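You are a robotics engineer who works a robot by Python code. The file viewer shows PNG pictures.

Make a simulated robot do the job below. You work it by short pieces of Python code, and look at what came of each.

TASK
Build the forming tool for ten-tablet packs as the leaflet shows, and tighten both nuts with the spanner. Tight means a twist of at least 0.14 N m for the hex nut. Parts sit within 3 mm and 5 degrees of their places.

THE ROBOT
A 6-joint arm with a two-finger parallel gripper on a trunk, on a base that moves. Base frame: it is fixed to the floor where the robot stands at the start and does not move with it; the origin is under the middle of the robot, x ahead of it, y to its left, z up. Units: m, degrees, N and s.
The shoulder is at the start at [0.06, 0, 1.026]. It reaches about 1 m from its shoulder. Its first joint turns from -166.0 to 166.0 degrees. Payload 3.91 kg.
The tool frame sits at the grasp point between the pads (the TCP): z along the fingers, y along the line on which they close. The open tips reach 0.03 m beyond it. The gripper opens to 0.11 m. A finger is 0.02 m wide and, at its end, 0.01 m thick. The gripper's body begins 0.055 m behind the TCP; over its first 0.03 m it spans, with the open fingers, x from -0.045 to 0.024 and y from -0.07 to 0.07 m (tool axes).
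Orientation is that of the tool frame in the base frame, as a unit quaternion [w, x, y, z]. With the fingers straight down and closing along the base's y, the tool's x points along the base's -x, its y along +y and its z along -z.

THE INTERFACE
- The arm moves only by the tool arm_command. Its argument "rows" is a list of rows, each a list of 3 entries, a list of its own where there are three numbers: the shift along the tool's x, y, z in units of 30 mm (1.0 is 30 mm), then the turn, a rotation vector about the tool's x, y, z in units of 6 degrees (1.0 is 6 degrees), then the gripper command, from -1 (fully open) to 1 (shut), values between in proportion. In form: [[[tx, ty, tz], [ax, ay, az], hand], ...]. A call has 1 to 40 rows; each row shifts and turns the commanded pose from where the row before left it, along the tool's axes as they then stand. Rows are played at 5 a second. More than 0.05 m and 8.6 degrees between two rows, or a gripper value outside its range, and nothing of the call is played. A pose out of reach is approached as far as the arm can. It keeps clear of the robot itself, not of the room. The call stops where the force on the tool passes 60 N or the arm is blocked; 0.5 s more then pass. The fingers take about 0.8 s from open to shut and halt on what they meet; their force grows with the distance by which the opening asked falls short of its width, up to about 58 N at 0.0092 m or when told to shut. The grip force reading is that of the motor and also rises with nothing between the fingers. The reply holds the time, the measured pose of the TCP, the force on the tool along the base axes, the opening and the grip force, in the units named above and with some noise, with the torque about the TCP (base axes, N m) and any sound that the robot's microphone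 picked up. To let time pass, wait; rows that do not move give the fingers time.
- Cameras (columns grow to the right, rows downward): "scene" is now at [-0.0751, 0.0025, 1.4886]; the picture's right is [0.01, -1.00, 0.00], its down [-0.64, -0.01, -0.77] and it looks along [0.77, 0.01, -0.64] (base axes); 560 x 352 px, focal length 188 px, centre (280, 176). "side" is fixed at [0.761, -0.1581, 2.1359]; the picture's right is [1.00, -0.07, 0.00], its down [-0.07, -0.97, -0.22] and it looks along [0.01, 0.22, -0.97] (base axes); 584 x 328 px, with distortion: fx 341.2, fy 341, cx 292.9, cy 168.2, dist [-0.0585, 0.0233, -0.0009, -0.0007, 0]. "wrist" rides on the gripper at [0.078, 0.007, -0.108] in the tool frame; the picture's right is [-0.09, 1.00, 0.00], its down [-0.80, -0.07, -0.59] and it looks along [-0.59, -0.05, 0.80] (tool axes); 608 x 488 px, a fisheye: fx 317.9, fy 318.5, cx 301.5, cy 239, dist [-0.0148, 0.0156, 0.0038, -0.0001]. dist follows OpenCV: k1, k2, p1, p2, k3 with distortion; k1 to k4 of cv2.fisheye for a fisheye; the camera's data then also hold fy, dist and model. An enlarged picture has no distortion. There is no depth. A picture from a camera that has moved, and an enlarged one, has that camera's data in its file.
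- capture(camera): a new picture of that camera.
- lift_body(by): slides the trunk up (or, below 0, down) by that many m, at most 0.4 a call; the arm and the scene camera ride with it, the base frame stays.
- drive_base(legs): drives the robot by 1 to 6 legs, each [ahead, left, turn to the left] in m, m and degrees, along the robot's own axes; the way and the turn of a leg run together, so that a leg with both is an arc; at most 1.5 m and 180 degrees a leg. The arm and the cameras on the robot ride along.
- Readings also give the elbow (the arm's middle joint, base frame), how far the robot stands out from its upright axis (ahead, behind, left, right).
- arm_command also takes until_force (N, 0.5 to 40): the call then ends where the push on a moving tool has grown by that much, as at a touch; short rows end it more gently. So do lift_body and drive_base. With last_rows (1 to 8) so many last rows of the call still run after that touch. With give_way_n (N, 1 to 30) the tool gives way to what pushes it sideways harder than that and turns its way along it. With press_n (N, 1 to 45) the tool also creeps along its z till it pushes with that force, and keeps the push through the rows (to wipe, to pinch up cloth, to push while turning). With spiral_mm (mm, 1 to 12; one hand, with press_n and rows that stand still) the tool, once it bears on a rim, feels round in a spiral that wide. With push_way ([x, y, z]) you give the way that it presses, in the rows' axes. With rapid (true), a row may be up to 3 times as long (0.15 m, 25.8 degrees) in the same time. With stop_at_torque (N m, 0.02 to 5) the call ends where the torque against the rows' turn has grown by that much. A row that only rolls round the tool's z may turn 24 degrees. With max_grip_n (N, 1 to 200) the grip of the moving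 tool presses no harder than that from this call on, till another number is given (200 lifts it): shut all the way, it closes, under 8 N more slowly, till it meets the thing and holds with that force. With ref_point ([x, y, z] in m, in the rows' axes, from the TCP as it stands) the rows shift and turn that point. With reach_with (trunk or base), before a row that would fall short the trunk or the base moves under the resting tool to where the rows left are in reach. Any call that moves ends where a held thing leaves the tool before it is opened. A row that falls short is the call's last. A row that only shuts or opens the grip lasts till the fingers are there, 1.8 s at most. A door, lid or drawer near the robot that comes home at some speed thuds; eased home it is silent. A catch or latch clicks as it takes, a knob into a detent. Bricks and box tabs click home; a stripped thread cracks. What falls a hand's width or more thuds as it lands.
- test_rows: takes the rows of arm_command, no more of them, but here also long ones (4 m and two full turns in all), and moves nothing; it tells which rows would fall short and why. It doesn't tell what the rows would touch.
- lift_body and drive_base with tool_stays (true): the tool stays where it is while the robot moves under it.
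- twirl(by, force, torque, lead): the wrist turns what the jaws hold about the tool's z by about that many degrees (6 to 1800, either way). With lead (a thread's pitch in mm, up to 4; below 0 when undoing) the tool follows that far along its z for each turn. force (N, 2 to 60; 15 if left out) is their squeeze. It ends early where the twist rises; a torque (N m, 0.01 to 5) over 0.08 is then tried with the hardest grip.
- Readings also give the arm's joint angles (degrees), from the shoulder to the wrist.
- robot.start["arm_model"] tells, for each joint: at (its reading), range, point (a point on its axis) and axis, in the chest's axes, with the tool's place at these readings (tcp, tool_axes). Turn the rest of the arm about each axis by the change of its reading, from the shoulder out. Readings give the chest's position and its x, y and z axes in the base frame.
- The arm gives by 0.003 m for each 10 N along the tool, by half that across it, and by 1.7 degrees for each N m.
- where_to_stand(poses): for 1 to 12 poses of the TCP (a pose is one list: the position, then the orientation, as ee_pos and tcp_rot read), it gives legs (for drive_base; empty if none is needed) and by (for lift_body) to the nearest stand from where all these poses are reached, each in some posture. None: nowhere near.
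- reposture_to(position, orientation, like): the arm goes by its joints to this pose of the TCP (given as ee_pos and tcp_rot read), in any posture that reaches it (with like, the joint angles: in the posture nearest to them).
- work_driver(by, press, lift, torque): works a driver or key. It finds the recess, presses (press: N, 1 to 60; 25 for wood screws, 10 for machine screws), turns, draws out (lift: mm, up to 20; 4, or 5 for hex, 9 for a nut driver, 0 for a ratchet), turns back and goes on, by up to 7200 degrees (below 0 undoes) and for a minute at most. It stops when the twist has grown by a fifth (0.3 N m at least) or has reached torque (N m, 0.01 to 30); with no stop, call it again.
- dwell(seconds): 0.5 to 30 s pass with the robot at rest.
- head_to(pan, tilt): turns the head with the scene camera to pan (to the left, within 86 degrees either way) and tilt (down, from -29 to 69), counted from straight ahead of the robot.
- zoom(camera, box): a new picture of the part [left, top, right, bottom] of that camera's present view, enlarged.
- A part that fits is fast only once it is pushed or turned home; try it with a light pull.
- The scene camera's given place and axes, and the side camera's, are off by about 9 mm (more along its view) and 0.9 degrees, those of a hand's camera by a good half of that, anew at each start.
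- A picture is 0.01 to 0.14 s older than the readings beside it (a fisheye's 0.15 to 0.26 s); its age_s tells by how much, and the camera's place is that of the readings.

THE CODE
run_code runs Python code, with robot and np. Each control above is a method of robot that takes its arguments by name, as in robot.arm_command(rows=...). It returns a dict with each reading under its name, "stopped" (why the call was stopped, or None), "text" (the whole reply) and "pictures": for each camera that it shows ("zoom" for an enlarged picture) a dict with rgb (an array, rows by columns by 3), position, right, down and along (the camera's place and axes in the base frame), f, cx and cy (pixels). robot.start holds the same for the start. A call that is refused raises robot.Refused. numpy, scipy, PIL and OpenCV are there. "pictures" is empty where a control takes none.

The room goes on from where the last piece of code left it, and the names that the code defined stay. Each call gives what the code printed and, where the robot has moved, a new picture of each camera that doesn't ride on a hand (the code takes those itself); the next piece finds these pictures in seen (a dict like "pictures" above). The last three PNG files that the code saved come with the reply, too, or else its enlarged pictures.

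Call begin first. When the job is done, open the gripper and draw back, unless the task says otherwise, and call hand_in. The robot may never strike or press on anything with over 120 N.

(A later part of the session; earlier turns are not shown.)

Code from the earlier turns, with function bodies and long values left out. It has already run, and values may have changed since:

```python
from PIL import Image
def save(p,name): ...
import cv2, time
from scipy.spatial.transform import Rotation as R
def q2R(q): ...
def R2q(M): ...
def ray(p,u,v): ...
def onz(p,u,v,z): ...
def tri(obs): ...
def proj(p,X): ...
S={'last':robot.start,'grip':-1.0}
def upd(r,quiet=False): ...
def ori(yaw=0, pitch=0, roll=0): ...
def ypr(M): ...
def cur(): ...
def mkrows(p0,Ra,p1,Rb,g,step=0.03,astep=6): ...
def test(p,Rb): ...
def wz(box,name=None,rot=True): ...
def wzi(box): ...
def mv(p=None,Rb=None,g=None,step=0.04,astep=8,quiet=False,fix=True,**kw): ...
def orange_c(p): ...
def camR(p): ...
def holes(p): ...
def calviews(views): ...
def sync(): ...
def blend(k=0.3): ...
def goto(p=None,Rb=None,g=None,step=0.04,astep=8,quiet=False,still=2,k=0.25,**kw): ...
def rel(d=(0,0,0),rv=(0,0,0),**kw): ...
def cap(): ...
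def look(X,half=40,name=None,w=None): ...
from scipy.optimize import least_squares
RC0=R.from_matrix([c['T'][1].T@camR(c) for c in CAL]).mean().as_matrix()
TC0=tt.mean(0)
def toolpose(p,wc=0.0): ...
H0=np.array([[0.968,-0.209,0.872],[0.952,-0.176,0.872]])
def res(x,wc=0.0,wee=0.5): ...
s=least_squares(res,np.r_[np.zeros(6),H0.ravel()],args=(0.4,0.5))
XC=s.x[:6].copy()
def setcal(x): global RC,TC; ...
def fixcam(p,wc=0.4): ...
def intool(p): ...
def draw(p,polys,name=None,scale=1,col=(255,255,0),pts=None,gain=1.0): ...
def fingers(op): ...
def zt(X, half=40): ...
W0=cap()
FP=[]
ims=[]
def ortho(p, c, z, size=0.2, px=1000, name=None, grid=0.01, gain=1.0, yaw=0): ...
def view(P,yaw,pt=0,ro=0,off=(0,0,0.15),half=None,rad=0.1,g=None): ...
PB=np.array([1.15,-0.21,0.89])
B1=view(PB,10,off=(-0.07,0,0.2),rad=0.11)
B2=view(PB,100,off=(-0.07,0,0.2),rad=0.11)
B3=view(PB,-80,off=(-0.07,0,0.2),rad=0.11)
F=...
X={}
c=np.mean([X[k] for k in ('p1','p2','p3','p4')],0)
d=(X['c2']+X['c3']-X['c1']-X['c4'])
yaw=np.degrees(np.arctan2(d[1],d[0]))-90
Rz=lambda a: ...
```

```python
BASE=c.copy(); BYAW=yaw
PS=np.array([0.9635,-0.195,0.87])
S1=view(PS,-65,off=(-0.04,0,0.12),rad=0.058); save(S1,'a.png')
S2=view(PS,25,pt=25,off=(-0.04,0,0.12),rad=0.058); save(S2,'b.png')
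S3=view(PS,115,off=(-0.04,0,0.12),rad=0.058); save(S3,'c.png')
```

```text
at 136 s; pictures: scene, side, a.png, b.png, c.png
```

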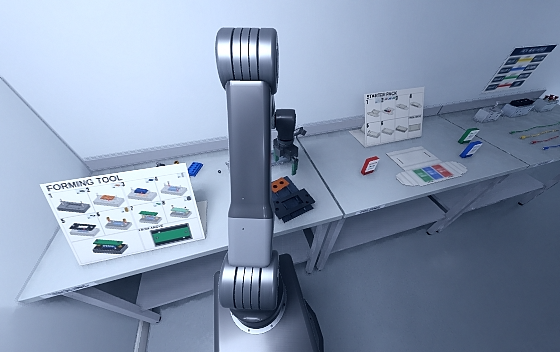

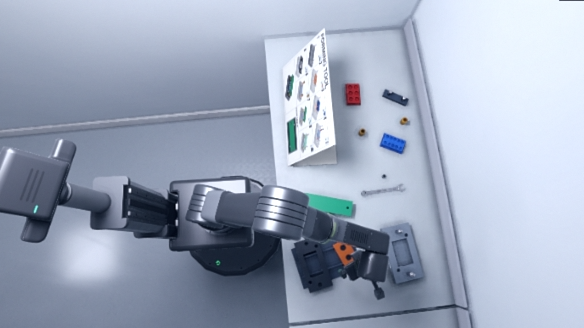

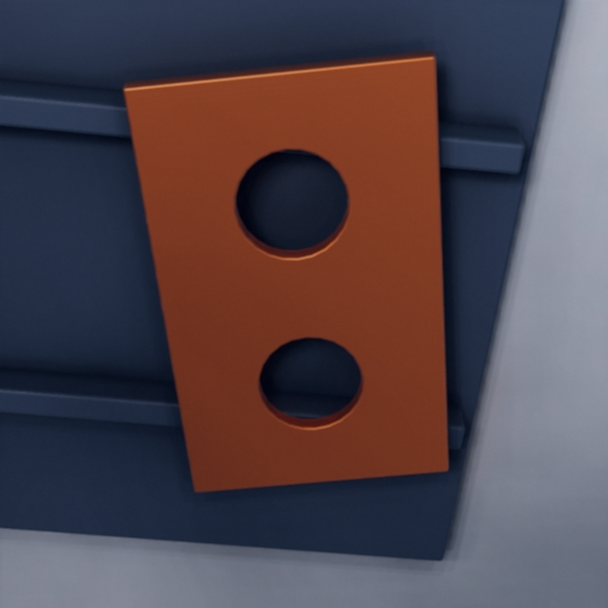

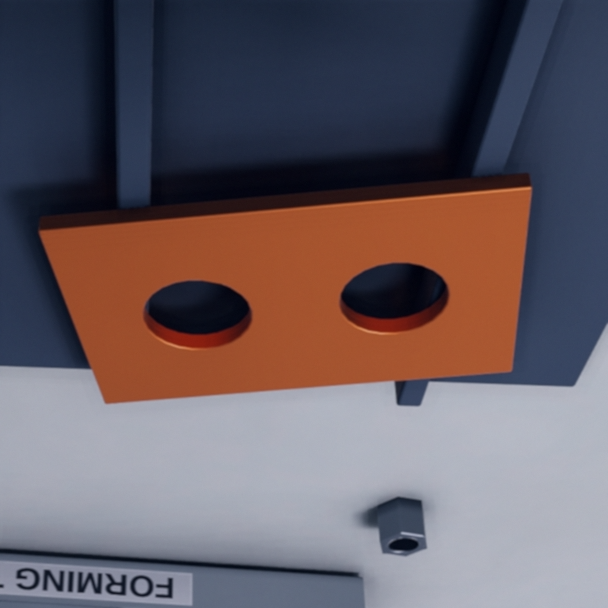

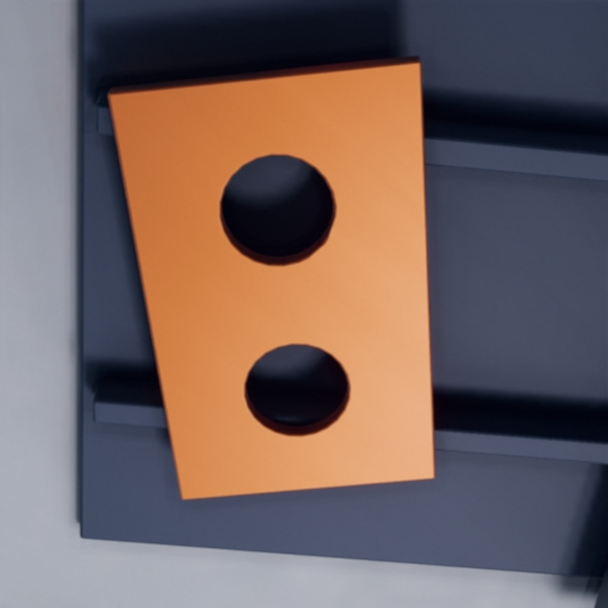

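```python
def trif(F,views):
    X={}
    for k,v in F.items():
        X[k],e=tri([(p,*uv) for p,uv in zip(views,v) if uv is not None]); print(k,X[k],e)
    return X
def rect(X,ks):
    a,b,c_,d_=[X[k] for k in ks]  # (-x,-y),(-x,+y),(+x,+y),(+x,-y)
    c=(a+b+c_+d_)/4; d=(b+c_-a-d_)/2; e=(c_+d_-a-b)/2
    yaw=np.degrees(np.arctan2(d[1],d[0]))-90
    print('centre',c,'yaw',yaw,np.degrees(np.arctan2(e[1],e[0])),'len',np.linalg.norm(d),'wid',np.linalg.norm(e)); return c,yaw
X=trif({'a':[(195,492),(39,231),(421,63)],'b':[(123,92),(532,187),(434,478)],'c':[(437,56),(513,371),(182,499)],'d':[(448,470),(106,403),(108,95)],
 'tray':[(443,560),None,None][:0]+[None,(574,386),(81,538)],'rail':[(521,172),(420,405),(95,402)]},(S1,S2,S3))
SH,SHY=rect(X,'abcd')
for k,uv in [('a',(40,217)),('b',(529,173))]:
    o,d=ray(S2,*uv); t=((X[k][:2]-o[:2])@d[:2])/(d[:2]@d[:2]); print(o+t*d)
# nut base and base-block bottom
o,d=ray(S2,358,574); print(onz(S2,358,574,0.852))
```

```text
a [ 0.9584 -0.2479  0.8704] [0.0007, 0.0004, 0.0005]
b [ 0.9196 -0.1669  0.8703] [0.0007, 0.0005, 0.0003]
c [ 0.9705 -0.142   0.87  ] [0.001, 0.0004, 0.0007]
d [ 1.0093 -0.2234  0.8701] [0.0007, 0.0004, 0.0005]
tray [ 0.9874 -0.1134  0.8561] [0.0, 0.0]
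rail [ 0.9944 -0.1559  0.8664] [0.0023, 0.0031, 0.0016]
centre [ 0.9645 -0.1951  0.8702] yaw 25.54031962143128 25.859680522062384 len 0.09000914496840463 wid 0.05660470937010881
[ 0.9584 -0.2482  0.8665]
[ 0.9194 -0.1667  0.8665]
[ 1.1031 -0.1206  0.852 ]
at 136 s; pictures: none, as the robot has not moved
```

```python
from scipy.ndimage import map_coordinates
def seg(a,b,n=None,trim=0.0015):
    a=np.array(a,float);b=np.array(b,float);L=np.linalg.norm(b-a);t=(b-a)/L
    n=n or max(4,int(L/0.002)); s=np.linspace(trim,L-trim,n)
    return np.hstack([a+s[:,None]*t,np.tile(t,(n,1))])
def circ(c,r,a0=0,a1=360,n=32):
    a=np.radians(np.linspace(a0,a1,n,endpoint=(a1-a0)%360!=0))
    return np.stack([c[0]+r*np.cos(a),c[1]+r*np.sin(a),np.full(n,c[2]),-np.sin(a),np.cos(a),np.zeros(n)],1)
def rectpts(w,l,z,c=(0,0)): return [[c[0]-w/2,c[1]-l/2,z],[c[0]-w/2,c[1]+l/2,z],[c[0]+w/2,c[1]+l/2,z],[c[0]+w/2,c[1]-l/2,z],[c[0]-w/2,c[1]-l/2,z]]
def rectE(w,l,z,c=(0,0)):
    q=rectpts(w,l,z,c); return np.vstack([seg(q[i],q[i+1]) for i in range(4)])
def pproj(p,X):
    c=(X-p['position'])@camR(p); return np.stack([c[:,0]/c[:,2]*p['f']+p['cx'],c[:,1]/c[:,2]*p['f']+p['cy']],1)
def fmask(p,op):
    q=intool(p); m=np.zeros(p['rgb'].shape[:2],np.uint8)
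    for s_ in (-1,1):
        for (z0,z1,th,wd) in [(-0.06,0.0305,0.0105,0.0105),(-0.06,0.008,0.016,0.012)]:
            X=np.array([[x,s_*y,z] for x in (-wd,wd) for y in (op/2-0.001,op/2+th) for z in (z0,z1)])
            cv2.fillConvexPoly(m,cv2.convexHull(np.round(pproj(q,X)).astype(np.int32)),1)
    X=np.array([[x,y,z] for x in (-0.045,0.026) for y in (-0.07,0.07) for z in (-0.06,-0.04)])
    cv2.fillConvexPoly(m,cv2.convexHull(np.round(pproj(q,X)).astype(np.int32)),1)
    return m
def place(E,pose):
    # pose: x,y,z,yaw(deg)[,rx,ry deg]
    M=Rz(pose[3])
    if len(pose)>4: M=R.from_rotvec(np.radians([pose[4],pose[5],0])).as_matrix()@M
    return np.hstack([E[:,:3]@M.T+np.array(pose[:3]),E[:,3:]@M.T])
def efit(ps,model,x0,free,rngs=(14,7,4,3),masks=None,verbose=True,minmag=1.2):
    # model(x)-> Nx6 edge samples in the camera's frame of reference
    if isinstance(ps,dict): ps=[ps]
    x=np.array(x0,float); ims=[cv2.GaussianBlur(np.sqrt(np.asarray(p['rgb']).astype(np.float32))*16,(0,0),1.0) for p in ps]
    for rg in rngs:
        D=[]
        for k,(p,im) in enumerate(zip(ps,ims)):
            E=model(x); uv=pproj(p,E[:,:3]); t=pproj(p,E[:,:3]+E[:,3:]*1e-4)-uv; t/=np.linalg.norm(t,axis=1)[:,None]+1e-12; n=np.stack([-t[:,1],t[:,0]],1)
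            s=np.arange(-rg-1,rg+1.01,0.5)
            prof=0
            for o in (-2,0,2):
                q=uv[:,None]+n[:,None]*s[None,:,None]+o*t[:,None]
                prof=prof+np.stack([map_coordinates(im[...,c],[q[...,1],q[...,0]],order=1,mode='nearest') for c in range(3)],-1)/3
            g=np.linalg.norm(prof[:,2:]-prof[:,:-2],axis=-1); s2=s[1:-1]
            j=np.argmax(g*np.exp(-0.5*(s2/(rg*0.9))**2),1); j=np.clip(j,1,len(s2)-2); i=np.arange(len(j))
            a,b,c_=g[i,j-1],g[i,j],g[i,j+1]; off=s2[j]+0.5*np.clip(0.5*(a-c_)/(a-2*b+c_-1e-9),-1,1)
            H,Wd=im.shape[:2]; ok=(b>minmag)&(uv[:,0]>5)&(uv[:,0]<Wd-5)&(uv[:,1]>5)&(uv[:,1]<H-5)
            mk=p.get('mask')
            if mk is not None:
                mk=cv2.dilate(mk,np.ones((9,9),np.uint8)); ok&=mk[np.clip(uv[:,1].astype(int),0,H-1),np.clip(uv[:,0].astype(int),0,Wd-1)]==0
            D.append((p,ok,uv+n*off[:,None],n))
        def f(y):
            xx=x.copy(); xx[free]=y; E=model(xx)
            return np.concatenate([((pproj(p,E[:,:3])-tg)*n).sum(1)[ok] for p,ok,tg,n in D])
        s=least_squares(f,x[free],loss='cauchy',f_scale=max(0.8,rg/4),x_scale='jac'); x[free]=s.x
    e=f(s.x)
    if verbose: print('fit',np.round(x,4),'n',len(e),'med px',np.median(np.abs(e)).round(2),'inl',(np.abs(e)<1.5).mean().round(2))
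    return x
def dots(p,Es,name=None,gain=1.0,scale=1):
    a=np.clip(np.asarray(p['rgb']).astype(float)*gain,0,255).astype(np.uint8).copy()
    if scale!=1: a=cv2.resize(a,None,fx=scale,fy=scale,interpolation=cv2.INTER_CUBIC)
    for E,col in zip(Es,[(255,255,0),(0,255,255),(255,0,255),(255,0,0)]):
        for u,v in (pproj(p,E[:,:3])+0.5)*scale-0.5:
            if abs(u)<5000 and abs(v)<5000: cv2.circle(a,(int(round(u*16)),int(round(v*16))),14,col,-1,cv2.LINE_AA,4)
    if name: Image.fromarray(a).save(name)
    return a
def baseE(pw=0.0582,pl=0.0916,hx=0.0308,hy=0.0563,hr=0.006):
    q=rectpts(pw,pl,0)
    return np.vstack([seg(q[i],q[i+1],n=30) for i in range(4)]+[circ((hx,hy,0),hr),circ((-hx,-hy,0),hr)])
for p in (B1,B2,B3):
    x=efit(p,lambda x:place(baseE(*x[4:]),x[:4]),[*BASE,BYAW,0.0582,0.0916,0.0308,0.0563,0.006],[0,1,3,4,5,6,7,8])
dots(B3,[place(baseE(*x[4:]),x[:4])],'a.png',scale=1.6)
goto([1.08,-0.055,0.95],ori(0),g=0.9,quiet=True)
goto([1.08,-0.055,0.895],quiet=True)
for i in range(2):
    r=goto([1.08,-0.055,0.872],step=0.002,still=0,until_force=3); print(toolpose(cap())[0])
    upd(robot.dwell(seconds=0.5))
    rel((0,0,0.008),quiet=True)
```

```text
fit [ 1.167  -0.2088  0.8836  8.4097  0.0586  0.0919  0.0307  0.0565  0.006 ] n 184 med px 0.1 inl 1.0
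fit [ 1.1686 -0.2089  0.8836  8.3285  0.0581  0.0919  0.0307  0.0562  0.0059] n 184 med px 0.12 inl 1.0
fit [ 1.1682 -0.2099  0.8836  8.3283  0.0582  0.0918  0.0306  0.0563  0.006 ] n 184 med px 0.08 inl 1.0
t 143.5 pos [1.0787, -0.0538, 0.8805] ypr [-0.2  0.  -0.3] F [-0.3, 0.1, 0.4] M [-0.01, 0.0, -0.03] open 0.0055 gf 0.0 stop stopped in row 11: the force on the tool changed by as much as was asked; the commanded pose now lies on the row's line, as far along as the tool got
    ["joints allow a turn about the tool's z of: [170.0, -170.0]", "stopped in row 11: the force on the tool changed by as much as was asked; the commanded pose now lies on the row's line, as far along as the tool got"]
[ 1.0791 -0.0546  0.8805]
t 144.0 pos [1.0801, -0.0548, 0.88] ypr [-0.2  0.  -0.3] F [-0.9, 0.8, 0.8] M [0.03, 0.0, 0.0] open 0.0055 gf 0.0 stop None
    ['mean force: [-0.16, -0.06, -0.37]']
t 146.7 pos [1.0803, -0.0542, 0.8807] ypr [-0.2  0.  -0.3] F [-0.5, 0.6, 0.0] M [0.01, 0.01, -0.02] open 0.0055 gf 0.1 stop stopped in row 7: the force on the tool changed by as much as was asked; the commanded pose now lies on the row's line, as far along as the tool got
    ["joints allow a turn about the tool's z of: [170.0, -170.0]", "stopped in row 7: the force on the tool changed by as much as was asked; the commanded pose now lies on the row's line, as far along as the tool got"]
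[ 1.0801 -0.0549  0.8806]
t 147.2 pos [1.0804, -0.0542, 0.8809] ypr [-0.2  0.  -0.3] F [-0.1, -0.1, 0.3] M [-0.01, 0.03, -0.02] open 0.0055 gf 0.1 stop None
    ['mean force: [-0.12, 0.18, 0.31]']
at 148 s; pictures: scene, side, a.png
```

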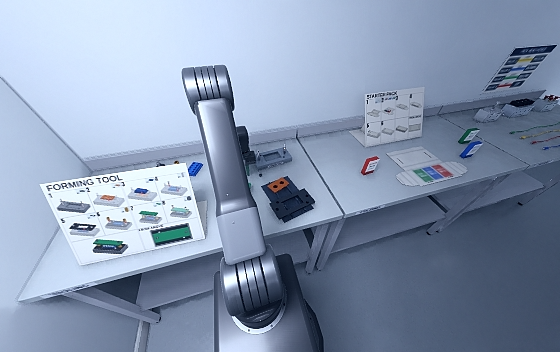

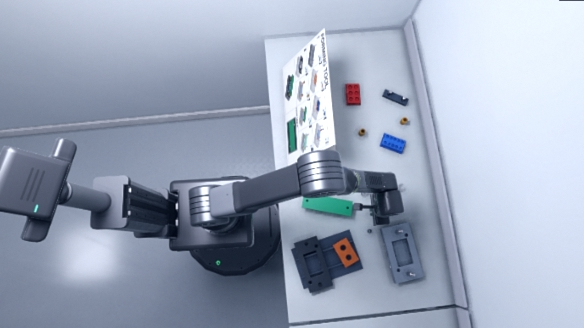

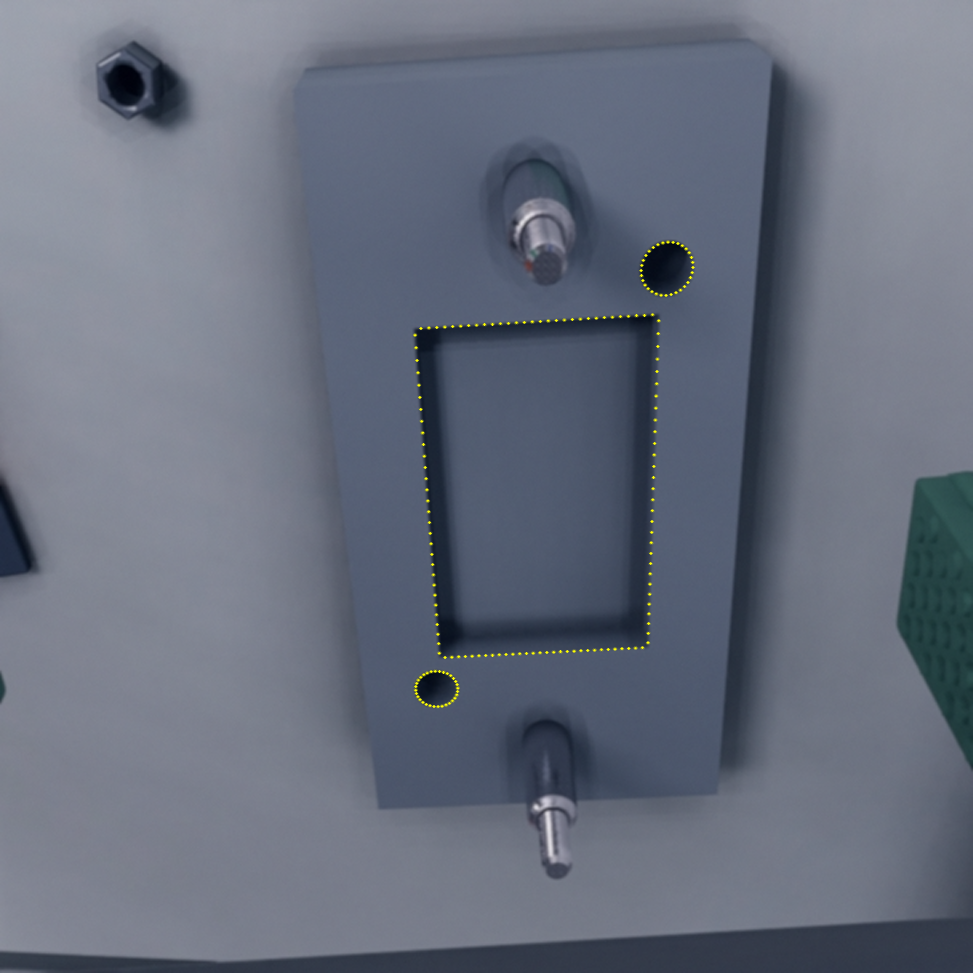

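```python
def zat(p,uv,xy):
    o,d=ray(p,*uv); t=((np.array(xy[:2])-o[:2])@d[:2])/(d[:2]@d[:2]); return o+t*d
for p,top,bot in [(B1,(39,248),(54,227)),(B1,(550,216),(531,196)),(B2,(376,37),(367,27)),(B3,(483,41),(470,26))]:
    print(zat(p,bot,onz(p,*top,0.8836)))
BASE=np.array([1.1679,-0.2092,0.8836]); BYAW=8.36
def B(x,y,z=0): return BASE+Rz(BYAW)@np.array([x,y,z])
goto([1.08,-0.055,1.0],quiet=True)
goto(B(-0.040,0,0.12),ori(BYAW),quiet=True)
goto(B(-0.040,0,0.045),quiet=True)
for i in range(3):
    r=goto(B(-0.040,0,0.02),step=0.001,still=0,until_force=2.5,quiet=True); w=cap(); print(r['ee_pos'],toolpose(w)[0],robot.dwell(seconds=0.5)['mean force'])
    if i<2: rel((0,0,0.005),quiet=True)
p=fixcam(zt([0,0,0.03],70)); save(p,'a.png')
rel((0,0,0.08),quiet=True)
```

```text
[ 1.1309 -0.3136  0.8589]
[ 1.1023 -0.1189  0.8564]
[ 1.1323 -0.3134  0.8557]
[ 1.2058 -0.1056  0.8552]
STOP/short stopped in row 19: the force on the tool changed by as much as was asked; the commanded pose now lies on the row's line, as far along as the tool got [1.1286, -0.2168, 0.9101] [ 1.1283 -0.215   0.9036]
[1.1286, -0.2168, 0.9101] [ 1.1293 -0.2162  0.9098] [-0.22, 0.18, -0.28]
STOP/short stopped in row 8: the force on the tool changed by as much as was asked; the commanded pose now lies on the row's line, as far along as the tool got [1.1287, -0.2154, 0.9096] [ 1.1283 -0.215   0.9036]
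[1.1287, -0.2154, 0.9096] [ 1.129  -0.2157  0.9097] [0.15, 0.07, 0.25]
STOP/short stopped in row 9: the force on the tool changed by as much as was asked; the commanded pose now lies on the row's line, as far along as the tool got [1.1278, -0.215, 0.9102] [ 1.1283 -0.215   0.9036]
[1.1278, -0.215, 0.9102] [ 1.1284 -0.2157  0.91  ] [-0.03, 0.11, 0.07]
at 165 s; pictures: scene, side, a.png
```

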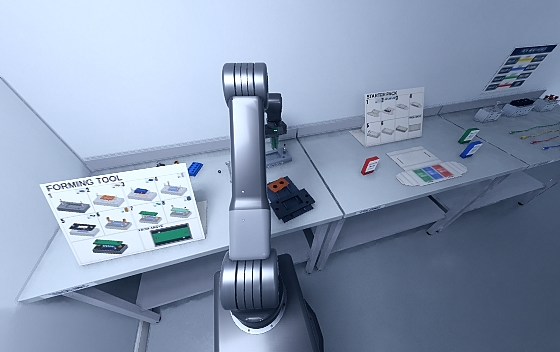

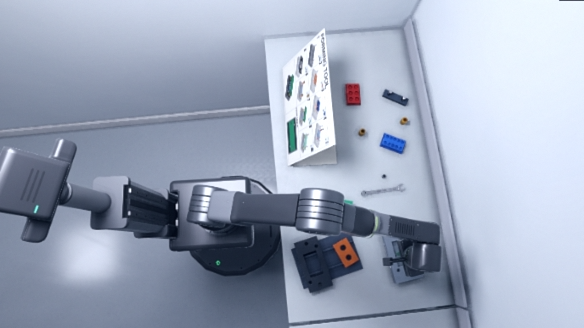

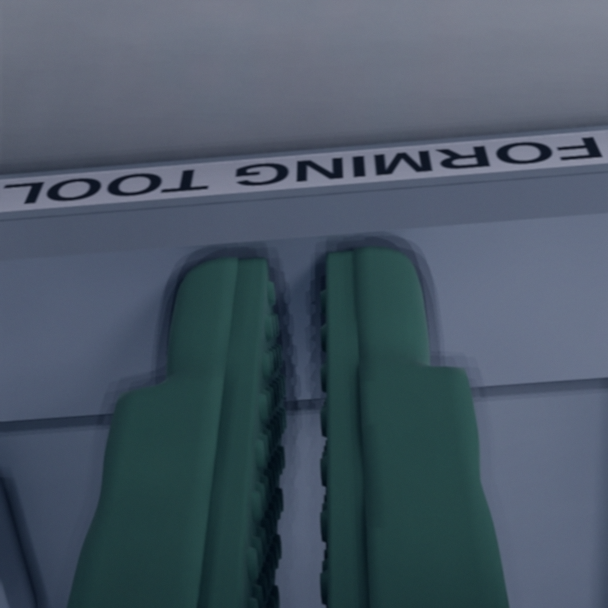

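```python
def sh(p,dy):
    q=intool(p); q['position']=q['position']-np.array([0,dy,0]); return q
print(tri([(sh(FP[0][0],-0.1099/2),322,151),(sh(FP[2][0],-0.0218/2),139,156)]))
print(tri([(sh(FP[1][0],0.1099/2),270,156),(sh(FP[2][0],0.0218/2),457,130)]))
print(tri([(sh(FP[0][0],-0.1099/2-0.0008),391,360),(sh(FP[1][0],0.1099/2+0.0008),239,378)]))
print(tri([(sh(FP[0][0],-0.1099/2-0.0008),322,151),(sh(FP[1][0],0.1099/2+0.0008),270,156)]))
# seam between pad and finger
print(tri([(sh(FP[0][0],-0.1099/2),274,152),(sh(FP[2][0],-0.0218/2),93,156),(sh(FP[3][0],0),257,143)]))
print(tri([(sh(FP[1][0],0.1099/2),316,151),(sh(FP[2][0],0.0218/2),503,124),(sh(FP[3][0],0),336,137)]))
print(TC)
```

```text
(array([ 0.0085, -0.0009,  0.03  ]), [0.0001, 0.0001])
(array([0.0088, 0.0009, 0.029 ]), [0.0001, 0.0001])
(array([-0.0102, -0.    ,  0.0292]), [0.0001, 0.0001])
(array([0.0087, 0.0002, 0.0293]), [0.0002, 0.0002])
(array([ 0.0103, -0.0031,  0.0266]), [0.0001, 0.0006, 0.0005])
(array([0.0101, 0.0035, 0.0267]), [0.0002, 0.0006, 0.0005])
[ 0.075   0.0087 -0.1117]
at 165 s; pictures: none, as the robot has not moved
```

```python
BV=[B1,B2,B3]
PB=B(0,0,0)
for y,pt,ro,off in [(8,0,0,(-0.01,0,0.10)),(8,0,0,(0.0,0,0.28)),(-40,0,0,(0,0,0.10)),(-82,0,0,(0,0,0.10)),(-82,0,0,(0.02,0,0.26)),(-130,0,0,(0,0,0.10)),(-155,0,0,(0,0,0.2)),(-82,0,25,(0,0,0.14)),(8,30,0,(0,0,0.14)),(98,0,-25,(0,0,0.14)),(98,0,0,(0,0,0.10)),(140,0,0,(0,0,0.10)),(140,0,0,(0,0,0.25)),(55,0,0,(0,0,0.10))]:
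    p=view(PB,y,pt,ro,off,rad=0.075,g=-1); p['mask']=fmask(p,0.11); BV.append(p)
    x=efit(p,lambda x:place(baseE(*x[4:]),x[:4]),[*BASE,BYAW,0.0582,0.0918,0.0307,0.0563,0.006],[0,1,2,3],rngs=(25,14,7,3)); p['x']=x
dots(p,[place(baseE(*x[4:]),x[:4])],'a.png')
```

```text
fit [ 1.1674 -0.2098  0.8831  8.4554  0.0582  0.0918  0.0307  0.0563  0.006 ] n 184 med px 0.11 inl 0.99
fit [ 1.1679 -0.2097  0.8844  8.3966  0.0582  0.0918  0.0307  0.0563  0.006 ] n 184 med px 0.19 inl 1.0
fit [ 1.1678 -0.2093  0.8834  8.4881  0.0582  0.0918  0.0307  0.0563  0.006 ] n 184 med px 0.12 inl 1.0
fit [ 1.1683 -0.2089  0.8828  8.3596  0.0582  0.0918  0.0307  0.0563  0.006 ] n 184 med px 0.15 inl 1.0
fit [ 1.1686 -0.2091  0.8839  8.4227  0.0582  0.0918  0.0307  0.0563  0.006 ] n 184 med px 0.28 inl 0.98
fit [ 1.168  -0.2089  0.8837  8.4694  0.0582  0.0918  0.0307  0.0563  0.006 ] n 184 med px 0.2 inl 1.0
fit [ 1.1686 -0.2093  0.884   8.4796  0.0582  0.0918  0.0307  0.0563  0.006 ] n 184 med px 0.15 inl 0.99
fit [ 1.1668 -0.2079  0.8829  8.4013  0.0582  0.0918  0.0307  0.0563  0.006 ] n 184 med px 0.21 inl 1.0
fit [ 1.1662 -0.2097  0.8822  8.5723  0.0582  0.0918  0.0307  0.0563  0.006 ] n 184 med px 0.19 inl 0.99
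fit [ 1.1663 -0.2098  0.8831  8.4643  0.0582  0.0918  0.0307  0.0563  0.006 ] n 184 med px 0.11 inl 0.97
fit [ 1.169  -0.2098  0.8816  8.4951  0.0582  0.0918  0.0307  0.0563  0.006 ] n 184 med px 0.15 inl 1.0
fit [ 1.1679 -0.2098  0.8827  8.384   0.0582  0.0918  0.0307  0.0563  0.006 ] n 184 med px 0.13 inl 1.0
fit [ 1.1683 -0.2098  0.8848  8.3845  0.0582  0.0918  0.0307  0.0563  0.006 ] n 184 med px 0.16 inl 1.0
fit [ 1.1677 -0.2101  0.882   8.4108  0.0582  0.0918  0.0307  0.0563  0.006 ] n 184 med px 0.14 inl 0.98
at 192 s; pictures: scene, side, a.png
```

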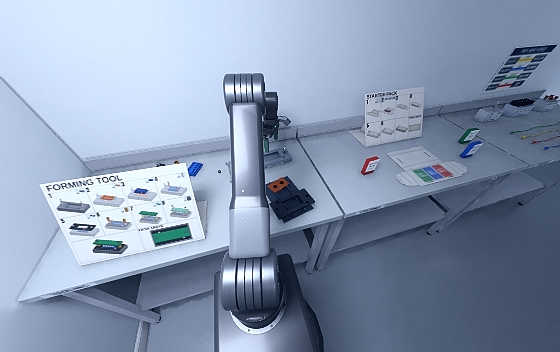

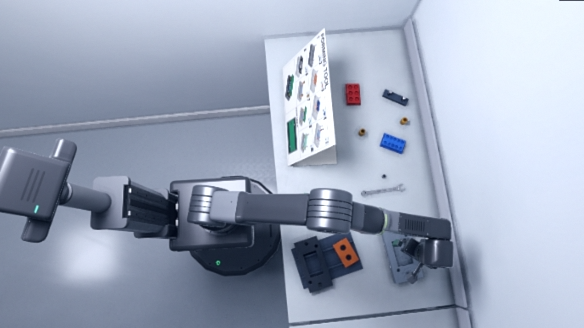

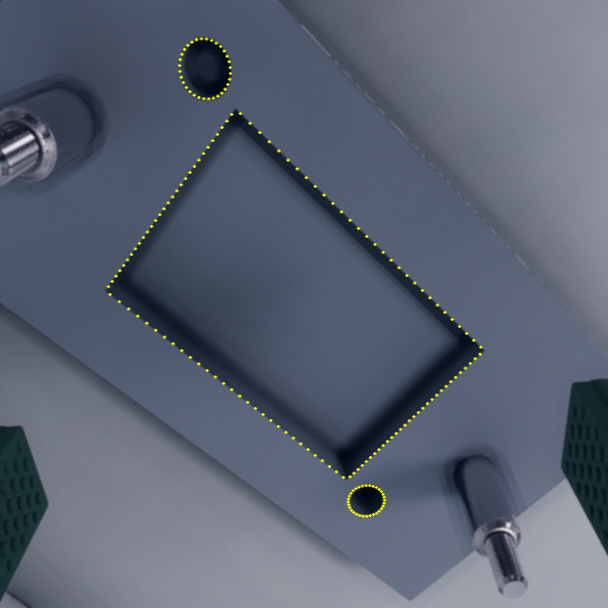

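```python
def targets(p,E,rg=3):
    im=cv2.GaussianBlur(np.sqrt(np.asarray(p['rgb']).astype(np.float32))*16,(0,0),1.0)
    uv=pproj(p,E[:,:3]); t=pproj(p,E[:,:3]+E[:,3:]*1e-4)-uv; t/=np.linalg.norm(t,axis=1)[:,None]; n=np.stack([-t[:,1],t[:,0]],1)
    s=np.arange(-rg-1,rg+1.01,0.5); prof=0
    for o in (-2,0,2):
        q=uv[:,None]+n[:,None]*s[None,:,None]+o*t[:,None]
        prof=prof+np.stack([map_coordinates(im[...,c],[q[...,1],q[...,0]],order=1,mode='nearest') for c in range(3)],-1)/3
    g=np.linalg.norm(prof[:,2:]-prof[:,:-2],axis=-1); s2=s[1:-1]; j=np.clip(np.argmax(g,1),1,len(s2)-2); i=np.arange(len(j))
    a,b,c_=g[i,j-1],g[i,j],g[i,j+1]; off=s2[j]+0.5*np.clip(0.5*(a-c_)/(a-2*b+c_-1e-9),-1,1)
    return uv+n*off[:,None],n
DD=[]
for p in BV:
    x=efit(p,lambda x:place(baseE(*x[4:]),x[:4]),[*BASE,BYAW,0.0582,0.0918,0.0307,0.0563,0.006],[0,1,2,3],rngs=(25,14,7,3),verbose=False)
    DD.append(targets(p,place(baseE(*x[4:]),x[:4])))
def res2(x,touch=True,wf=1.0):
    Rc=RC0@R.from_rotvec(x[3:6]).as_matrix(); tc=TC0+x[:3]
    E=place(baseE(*x[10:15]),x[6:10])[:,:3]; out=[]
    for i,(p,(tg,n)) in enumerate(zip(BV,DD)):
        d=x[21+6*i:27+6*i]; t,Rt=p['tool']; t=t+d[:3]; Rt=Rt@R.from_rotvec(d[3:]).as_matrix()
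        c=((E-t)@Rt-tc)@Rc; uv=np.stack([c[:,0]/c[:,2]*p['f']+p['cx'],c[:,1]/c[:,2]*p['f']+p['cy']],1)
        e=((uv-tg)*n).sum(1); out+= [np.tanh(e/0.6)*0.6/0.7,d[:3]/0.0005,d[3:]/np.radians(0.07)]
    out.append(res(np.r_[x[:6],x[15:21]],0.4,0.5)/0.9)
    # finger tip midpoint as seen in camera
    tipc=RC.T@(np.array([-0.00075,0.0001,0.02925])-TC); tip=Rc@tipc+tc
    out.append(wf*np.array([tip[0]/0.0004,tip[1]/0.0002]))
    if touch: out.append([(x[8]+tip[2]-0.9099)/0.0005])
    return np.concatenate(out)
x0=np.r_[XC,BASE,BYAW,0.0582,0.0918,0.0307,0.0563,0.006,0.9721,-0.213,0.8689,0.9549,-0.1772,0.8689,np.zeros(6*len(BV))]
for touch,wf in [(False,0),(False,1),(True,1)]:
    s=least_squares(res2,x0,args=(touch,wf),x_scale='jac',max_nfev=15); x=s.x
    tipc=RC.T@(np.array([-0.00075,0.0001,0.02925])-TC); tip=RC0@R.from_rotvec(x[3:6]).as_matrix()@tipc+TC0+x[:3]
    print(touch,wf,round(s.cost,1),x[:3]*1000,np.degrees(x[3:6]),'base',x[6:10],x[10:15]*1000,'tip',tip*1000,'holes',x[15:21],np.linalg.norm(x[15:18]-x[18:21]))
```

```text
False 0 204.8 [-2.1565  1.7559 -2.2848] [-0.296  -0.0392 -0.0301] base [ 1.1681 -0.2093  0.8808  8.4   ] [58.725  92.5802 30.8709 56.7551  6.1427] tip [-0.3898  0.1835 29.6044] holes [ 0.9721 -0.2131  0.8683  0.9549 -0.1771  0.8683] 0.039873192716427856
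False 1 205.5 [-2.0653  1.6596 -2.4013] [-0.3018 -0.0205 -0.0358] base [ 1.1681 -0.2093  0.8808  8.4144] [58.7507 92.6213 30.8842 56.78    6.1454] tip [-0.3176  0.1354 29.4806] holes [ 0.9722 -0.2131  0.8683  0.9549 -0.1771  0.8683] 0.03989843294214458
True 1 205.7 [-2.0126  1.6623 -2.5651] [-0.3019 -0.0197 -0.0363] base [ 1.1681 -0.2093  0.8808  8.4153] [58.7912 92.6855 30.9056 56.8194  6.1497] tip [-0.2654  0.1401 29.3166] holes [ 0.9722 -0.2131  0.8683  0.9549 -0.1771  0.8683] 0.039924517230290626
at 192 s; pictures: none, as the robot has not moved
```

```python
XC=x[:6].copy(); setcal(XC); BASE=x[6:9].copy(); BYAW=x[9]; BD=x[10:15].copy(); BE=baseE(*BD)
def refix(p):
    t,Rt=p['tool']; p['position']=t+Rt@TC; p['right'],p['down'],p['along']=(Rt@RC).T; return p
for p in BV+[S1,S2,S3]: refix(p)
X=trif({'s1':F['s1'],'s2':F['s2'],'sh1':F['sh1'],'sh2':F['sh2'],'nut':F['nut']},(B1,B2,B3))
for k in X: print(k,np.round(Rz(BYAW).T@(X[k]-BASE)*1000,1))
X=trif({'a':[(195,492),(39,231),(421,63)],'b':[(123,92),(532,187),(434,478)],'c':[(437,56),(513,371),(182,499)],'d':[(448,470),(106,403),(108,95)]},(S1,S2,S3))
SH,SHY=rect(X,'abcd')
def shimE(w=0.0567,l=0.0902,hy=0.02,hr=0.011): return np.vstack([rectE(w,l,0),circ((0,hy,0),hr),circ((0,-hy,0),hr)])
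xs=efit([S1,S2,S3],lambda x:place(shimE(*x[4:]),x[:4]),[*SH,SHY,0.0567,0.0902,0.02,0.011],[0,1,2,3,4,5,6,7],rngs=(8,5,4))
goto([1.05,-0.2,1.05],ori(0),quiet=True)
g_of=lambda op: 1-2*op/0.11
goto(SH+[0,0,0.06],ori(SHY-90),g=g_of(0.075))
p=fixcam(zt([0,0,0.055],95)); p['mask']=fmask(p,0.075)
x=efit(p,lambda x:place(shimE(*xs[4:]),x[:4]),xs[:4],[0,1,2,3]); dots(p,[place(shimE(*xs[4:]),x)],'a.png')
print(p['tool'][0])
```

```text
s1 [ 1.1791 -0.2836  0.942 ] [0.0007, 0.0007, 0.0004]
s2 [ 1.157  -0.1346  0.9421] [0.0013, 0.0007, 0.0009]
sh1 [ 1.1791 -0.2843  0.9169] [0.0006, 0.0001, 0.0006]
sh2 [ 1.1573 -0.1335  0.9164] [0.0009, 0.0005, 0.0007]
nut [ 1.0627 -0.1241  0.8651] [0.0014, 0.0011, 0.001]
s1 [  0.  -75.1  61.2]
s2 [-0.  75.5 61.3]
sh1 [ -0.  -75.8  36.1]
sh2 [ 0.4 76.6 35.6]
nut [-91.7  99.8 -15.7]
a [ 0.9584 -0.2481  0.8699] [0.0006, 0.0003, 0.0005]
b [ 0.9195 -0.1668  0.8698] [0.0006, 0.0004, 0.0003]
c [ 0.9705 -0.1419  0.8695] [0.0009, 0.0003, 0.0007]
d [ 1.0095 -0.2235  0.8696] [0.0006, 0.0003, 0.0005]
centre [ 0.9645 -0.1951  0.8697] yaw 25.56329522426337 25.885701791832357 len 0.09024688014373763 wid 0.05673114865639513
fit [ 0.9643 -0.1953  0.8696 25.6726  0.0566  0.0908  0.0199  0.0109] n 630 med px 0.73 inl 0.71
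t 196.2 pos [0.9652, -0.195, 0.9301] ypr [-64.3   0.1  -0.1] F [-0.3, 0.4, -1.2] M [-0.01, 0.0, -0.02] open 0.0751 gf 0.1 stop None
    ['mean force: [0.23, -0.41, -0.57]', "joints allow a turn about the tool's z of: [120.0, -220.0]"]
fit [ 0.9643 -0.1955  0.87   25.6778] n 180 med px 0.4 inl 0.96
[ 0.9647 -0.1947  0.9299]
at 196 s; pictures: scene, side, a.png
```

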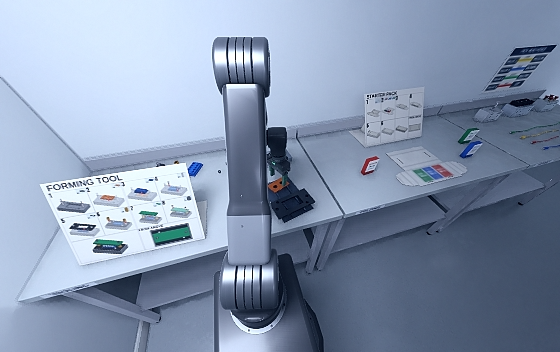

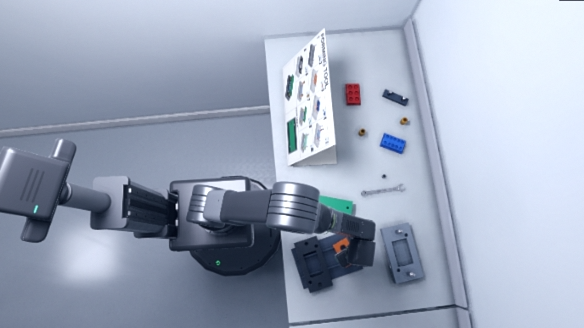

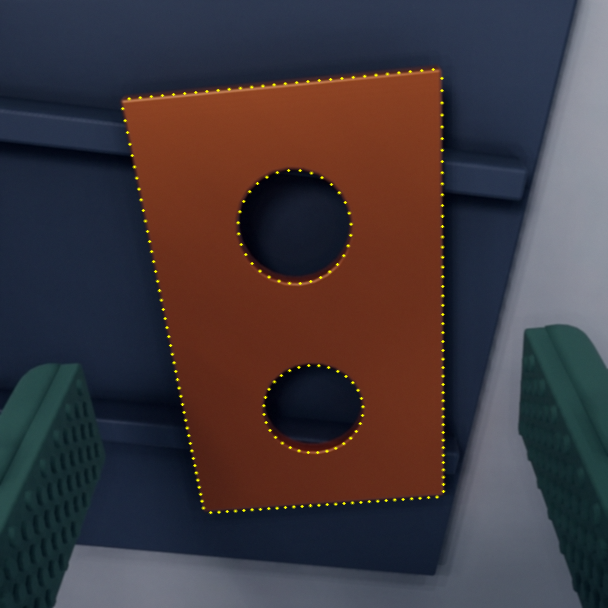

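```python
SE=shimE(0.0567,0.0904,0.0199,0.0109)
def shot(X=(0,0,0.03),half=110):
    p=fixcam(zt(X,half)); p['mask']=fmask(p,S['last']['opening']); return p
def levelrel(p,pose):
    t,Rt=p['tool']; return Rt.T@(np.array(pose[:3])-t), (pose[3]-ypr(Rt)[0]+180)%360-180
goto([0.9643,-0.1953,0.8968],ori(25.68-90),step=0.01)
p=shot((0.005,0,0.03),115); x=efit(p,lambda x:place(SE,x),[0.9643,-0.1953,0.8697,25.68],[0,1,2,3],rngs=(8,5,3)); dots(p,[place(SE,x)],'a.png',scale=1.5); print(levelrel(p,x))
```

```text
t 197.5 pos [0.9647, -0.1949, 0.897] ypr [-64.3   0.1  -0.4] F [0.2, 0.1, 0.1] M [-0.03, 0.05, 0.0] open 0.0751 gf 0.1 stop None
    ['mean force: [0.35, -0.09, -0.05]', "joints allow a turn about the tool's z of: [120.0, -220.0]"]
fit [ 0.9636 -0.1947  0.8705 25.6253] n 140 med px 0.22 inl 0.99
(array([ 0.0008, -0.0008,  0.0265]), np.float64(89.86346509212683))
at 198 s; pictures: scene, side, a.png
```

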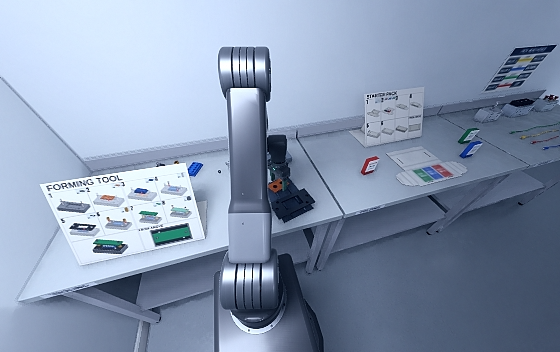

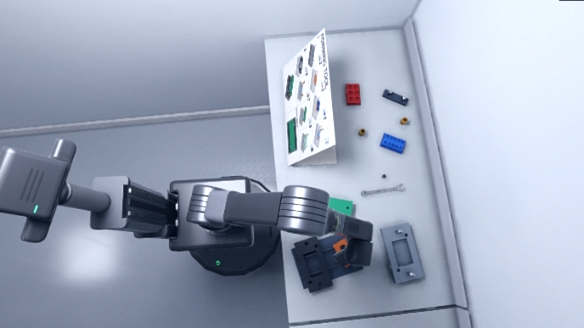

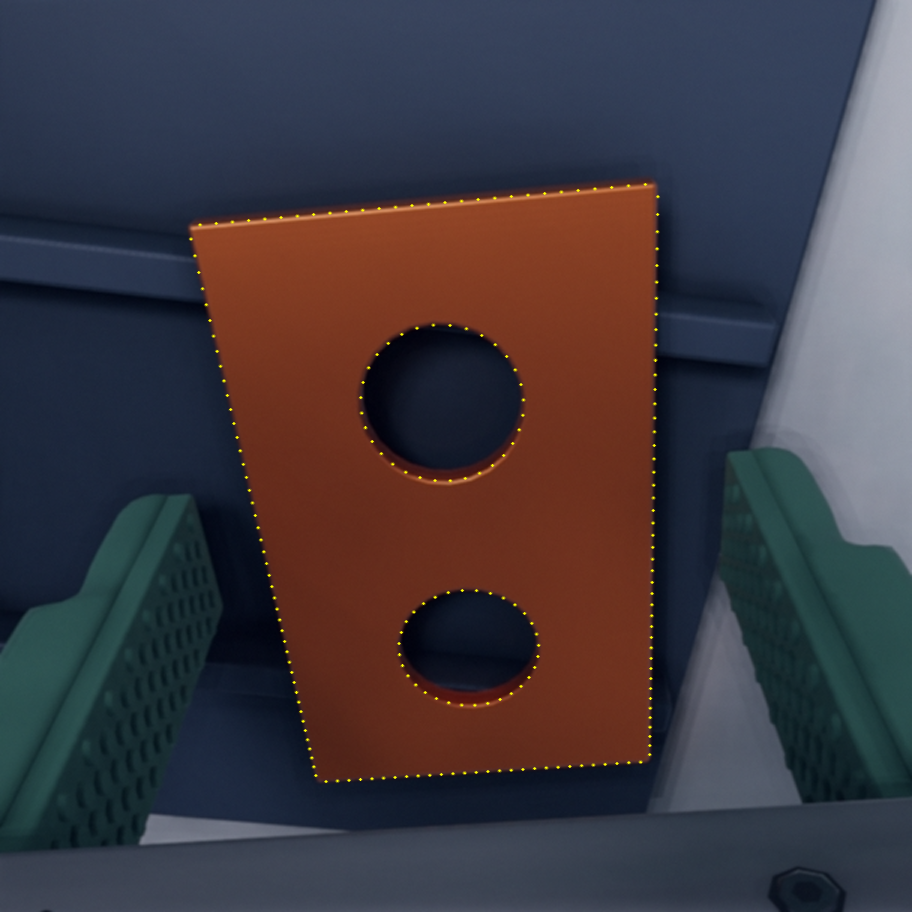

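```python
goto(g=g_of(0.062),still=3,quiet=True)
goto(g=1,still=8,max_grip_n=20)
rel((0,0,0.006),step=0.003)
p=shot((0.005,0,0.03),115); t,Rt=p['tool']
x=efit(p,lambda x:place(SE,x),[t[0],t[1],t[2]-0.0265,25.68,0,0],[0,1,2,3,4,5],rngs=(10,5,3)); dots(p,[place(SE,x)],'a.png'); print(levelrel(p,x))
```

```text
t 201.5 pos [0.9648, -0.1952, 0.8965] ypr [-64.3   0.2  -0.3] F [-0.5, -0.6, 0.2] M [-0.01, 0.02, 0.0] open 0.057 gf 17.5 stop None
    ['mean force: [0.02, -0.04, -0.01]', "joints allow a turn about the tool's z of: [120.0, -220.0]"]
t 202.7 pos [0.9638, -0.1945, 0.9018] ypr [-64.3   0.1  -0.4] F [-0.3, 0.1, -1.5] M [0.01, 0.01, 0.01] open 0.057 gf 17.8 stop None
    ['mean force: [-0.39, 0.18, -1.53]', "joints allow a turn about the tool's z of: [120.0, -220.0]"]
fit [ 0.9643 -0.1946  0.8762 25.6473  0.1238 -0.1616] n 108 med px 0.12 inl 0.98
(array([0.0002, 0.0001, 0.0266]), np.float64(89.86104875784343))
at 203 s; pictures: scene, side, a.png
```

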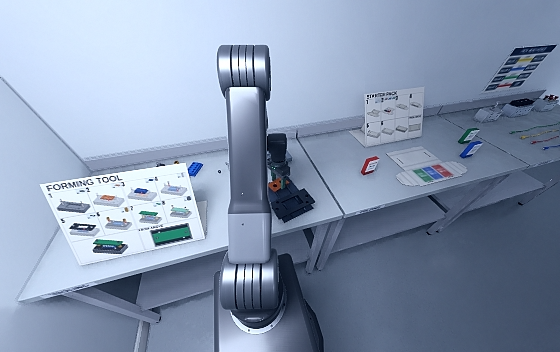

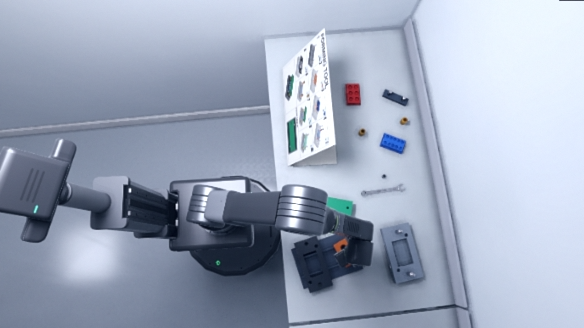

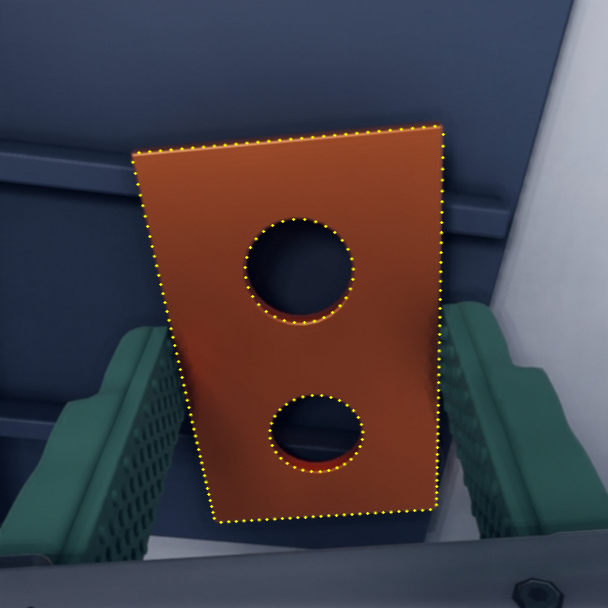

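```python
def addmask(p,pts):
    cv2.fillConvexPoly(p['mask'],cv2.convexHull(np.round(pproj(p,np.array(pts))).astype(np.int32)),1)
def boxpts(w,l,z0,z1,c=(0,0)): return np.array([[c[0]+a*w/2,c[1]+b*l/2,z,1,0,0] for a in (-1,1) for b in (-1,1) for z in (z0,z1)])
def cylpts(c,r,z0,z1): return np.vstack([circ((c[0],c[1],z0),r,n=16),circ((c[0],c[1],z1),r,n=16)])
def maskposts(p):
    for s_ in (-1,1):
        addmask(p,place(cylpts((0,s_*0.076),0.008,0,0.036),[*BASE,BYAW])[:,:3]); addmask(p,place(cylpts((0,s_*0.076),0.005,0.03,0.062),[*BASE,BYAW])[:,:3])
xo=efit(BV[:3],lambda x:place(np.vstack([rectE(x[4],x[5],0)]),x[:4]),[*BASE,BYAW,0.103,0.199],[4,5],rngs=(5,3))
rel((0,0,0.10),step=0.02,quiet=True)
goto(B(0,0,0.12),ori(BYAW-90),step=0.02,quiet=True)
goto(B(0,0,0.045),step=0.015)
def shim_align(name='a.png'):
    p=shot((0.01,0,0.03),135); t,Rt=p['tool']
    xs_=efit(p,lambda x:place(SE,x),[*(t+Rt@[0,0,0.0266]),ypr(Rt)[0]+90,0,0],[0,1,2,3,4,5],rngs=(8,5,3))
    addmask(p,place(boxpts(0.057,0.091,-0.004,0),xs_)[:,:3]); maskposts(p)
    xb=efit(p,lambda x:place(BE,x),[*BASE,BYAW],[0,1,2,3],rngs=(8,5,3))
    dots(p,[place(SE,xs_),place(BE,xb)],name,scale=1.5)
    d=xb[:4]-xs_[:4]; print('base-shim',d[:3]*1000,d[3],'in hand',levelrel(p,xs_)); return d
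d=shim_align()
```

```text
Traceback (most recent call last):
  File "code31", line 9, in <module>
    xo=efit(BV[:3],lambda x:place(np.vstack([rectE(x[4],x[5],0)]),x[:4]),[*BASE,BYAW,0.103,0.199],[4,5],rngs=(5,3))
  File "code23", line 53, in efit
    s=least_squares(f,x[free],loss='cauchy',f_scale=max(0.8,rg/4),x_scale='jac'); x[free]=s.x
  File "code23", line 52, in f
    return np.concatenate([((pproj(p,E[:,:3])-tg)*n).sum(1)[ok] for p,ok,tg,n in D])
                             ~~~~~~~~~~~~~~~~^~~
ValueError: operands could not be broadcast together with shapes (304,2) (300,2)
at 203 s; pictures: none, as the robot has not moved
```

```python
def rectE(w,l,z,c=(0,0),n=30):
    q=rectpts(w,l,z,c); return np.vstack([seg(q[i],q[i+1],n=n) for i in range(4)])
xo=efit(BV[:3],lambda x:place(np.vstack([rectE(x[4],x[5],0)]),x[:4]),[*BASE,BYAW,0.103,0.199],[4,5],rngs=(5,3))
rel((0,0,0.10),step=0.02,quiet=True)
goto(B(0,0,0.12),ori(BYAW-90),step=0.02,quiet=True)
goto(B(0,0,0.045),step=0.015)
def shim_align(name='a.png'):
    p=shot((0.01,0,0.03),135); t,Rt=p['tool']
    xs_=efit(p,lambda x:place(SE,x),[*(t+Rt@[0,0,0.0266]),ypr(Rt)[0]+90,0,0],[0,1,2,3,4,5],rngs=(8,5,3))
    addmask(p,place(boxpts(0.057,0.091,-0.004,0),xs_)[:,:3]); maskposts(p)
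    xb=efit(p,lambda x:place(BE,x),[*BASE,BYAW],[0,1,2,3],rngs=(8,5,3))
    dots(p,[place(SE,xs_),place(BE,xb)],name,scale=1.5)
    d=xb[:4]-xs_[:4]; print('base-shim',d[:3]*1000,d[3],'in hand',levelrel(p,xs_)); return d
d=shim_align()
```

```text
fit [ 1.1681 -0.2093  0.8808  8.4153  0.1037  0.2023] n 360 med px 1.03 inl 0.68
t 208.8 pos [1.1683, -0.2077, 0.9253] ypr [-81.3  -0.1   0.3] F [1.0, -0.6, -2.0] M [-0.01, -0.02, -0.01] open 0.057 gf 18.3 stop None
    ['mean force: [0.03, 0.19, -1.84]', "joints allow a turn about the tool's z of: [100.0, -240.0]"]
fit [ 1.168  -0.2073  0.9004  9.1332 -0.7161 -3.6934] n 108 med px 0.25 inl 0.91
fit [ 1.1678 -0.2097  0.881   8.2985] n 62 med px 0.1 inl 1.0
base-shim [ -0.2546  -2.3605 -19.4185] -0.834694887892443 in hand (array([0.0011, 0.    , 0.0253]), np.float64(90.39899332789275))
at 209 s; pictures: scene, side, a.png
```

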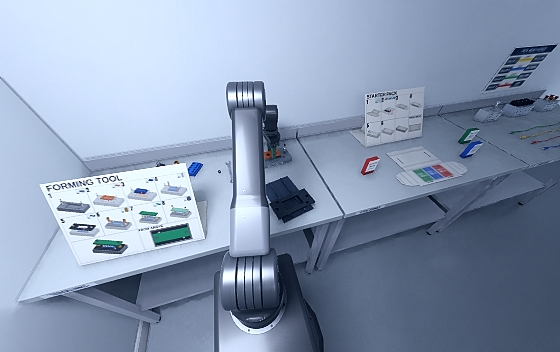

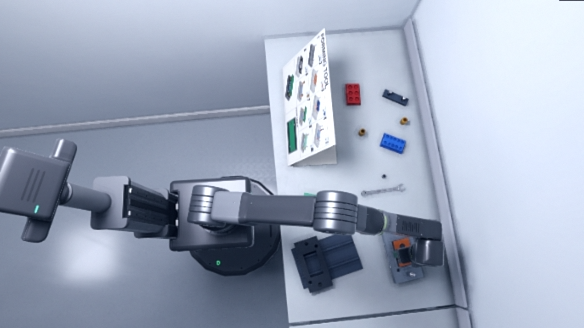

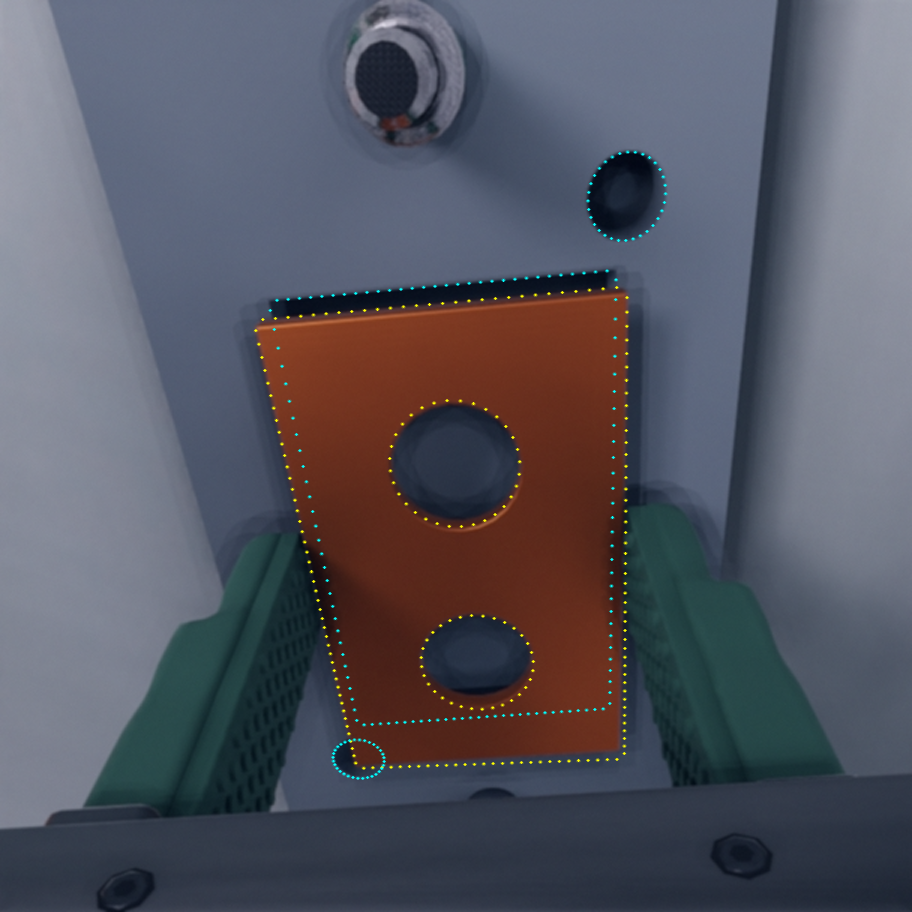

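```python
def fmask(p,op):
    q=intool(p); m=np.zeros(p['rgb'].shape[:2],np.uint8)
    for s_ in (-1,1):
        for (z0,z1,th,wd) in [(-0.06,0.0305,0.0105,0.0105),(-0.06,0.008,0.016,0.012)]:
            X=np.array([[x,s_*y,z] for x in (-wd,wd) for y in (op/2-0.0005,op/2+th) for z in (z0,z1)])
            cv2.fillConvexPoly(m,cv2.convexHull(np.round(pproj(q,X)).astype(np.int32)),1)
    X=np.array([[x,y,z] for x in (-0.045,0.019) for y in (-0.07,0.07) for z in (-0.06,-0.055)])
    cv2.fillConvexPoly(m,cv2.convexHull(np.round(pproj(q,X)).astype(np.int32)),1)
    return m
p=shot((0.01,0,0.03),135); t,Rt=p['tool']
x0=[*(t+Rt@[0.0002,0.0001,0.0266]),ypr(Rt)[0]+89.9,0,0]
SE2=np.vstack([SE[30:60],SE[90:]]) 
a=dots(p,[place(SE,x0)],scale=1.5); m=cv2.resize(p['mask'],None,fx=1.5,fy=1.5); a[m>0,0]=120
Image.fromarray(a).save('a.png')
x=efit(p,lambda x:place(SE,x),x0,[0,1,2,3,4,5],rngs=(3,2)); print(levelrel(p,x))
```

```text
fit [ 1.1682 -0.2082  0.8988  8.6607  0.4802 -0.8849] n 179 med px 0.14 inl 1.0
(array([0.0002, 0.    , 0.0268]), np.float64(89.92651575531102))
at 209 s; pictures: a.png
```

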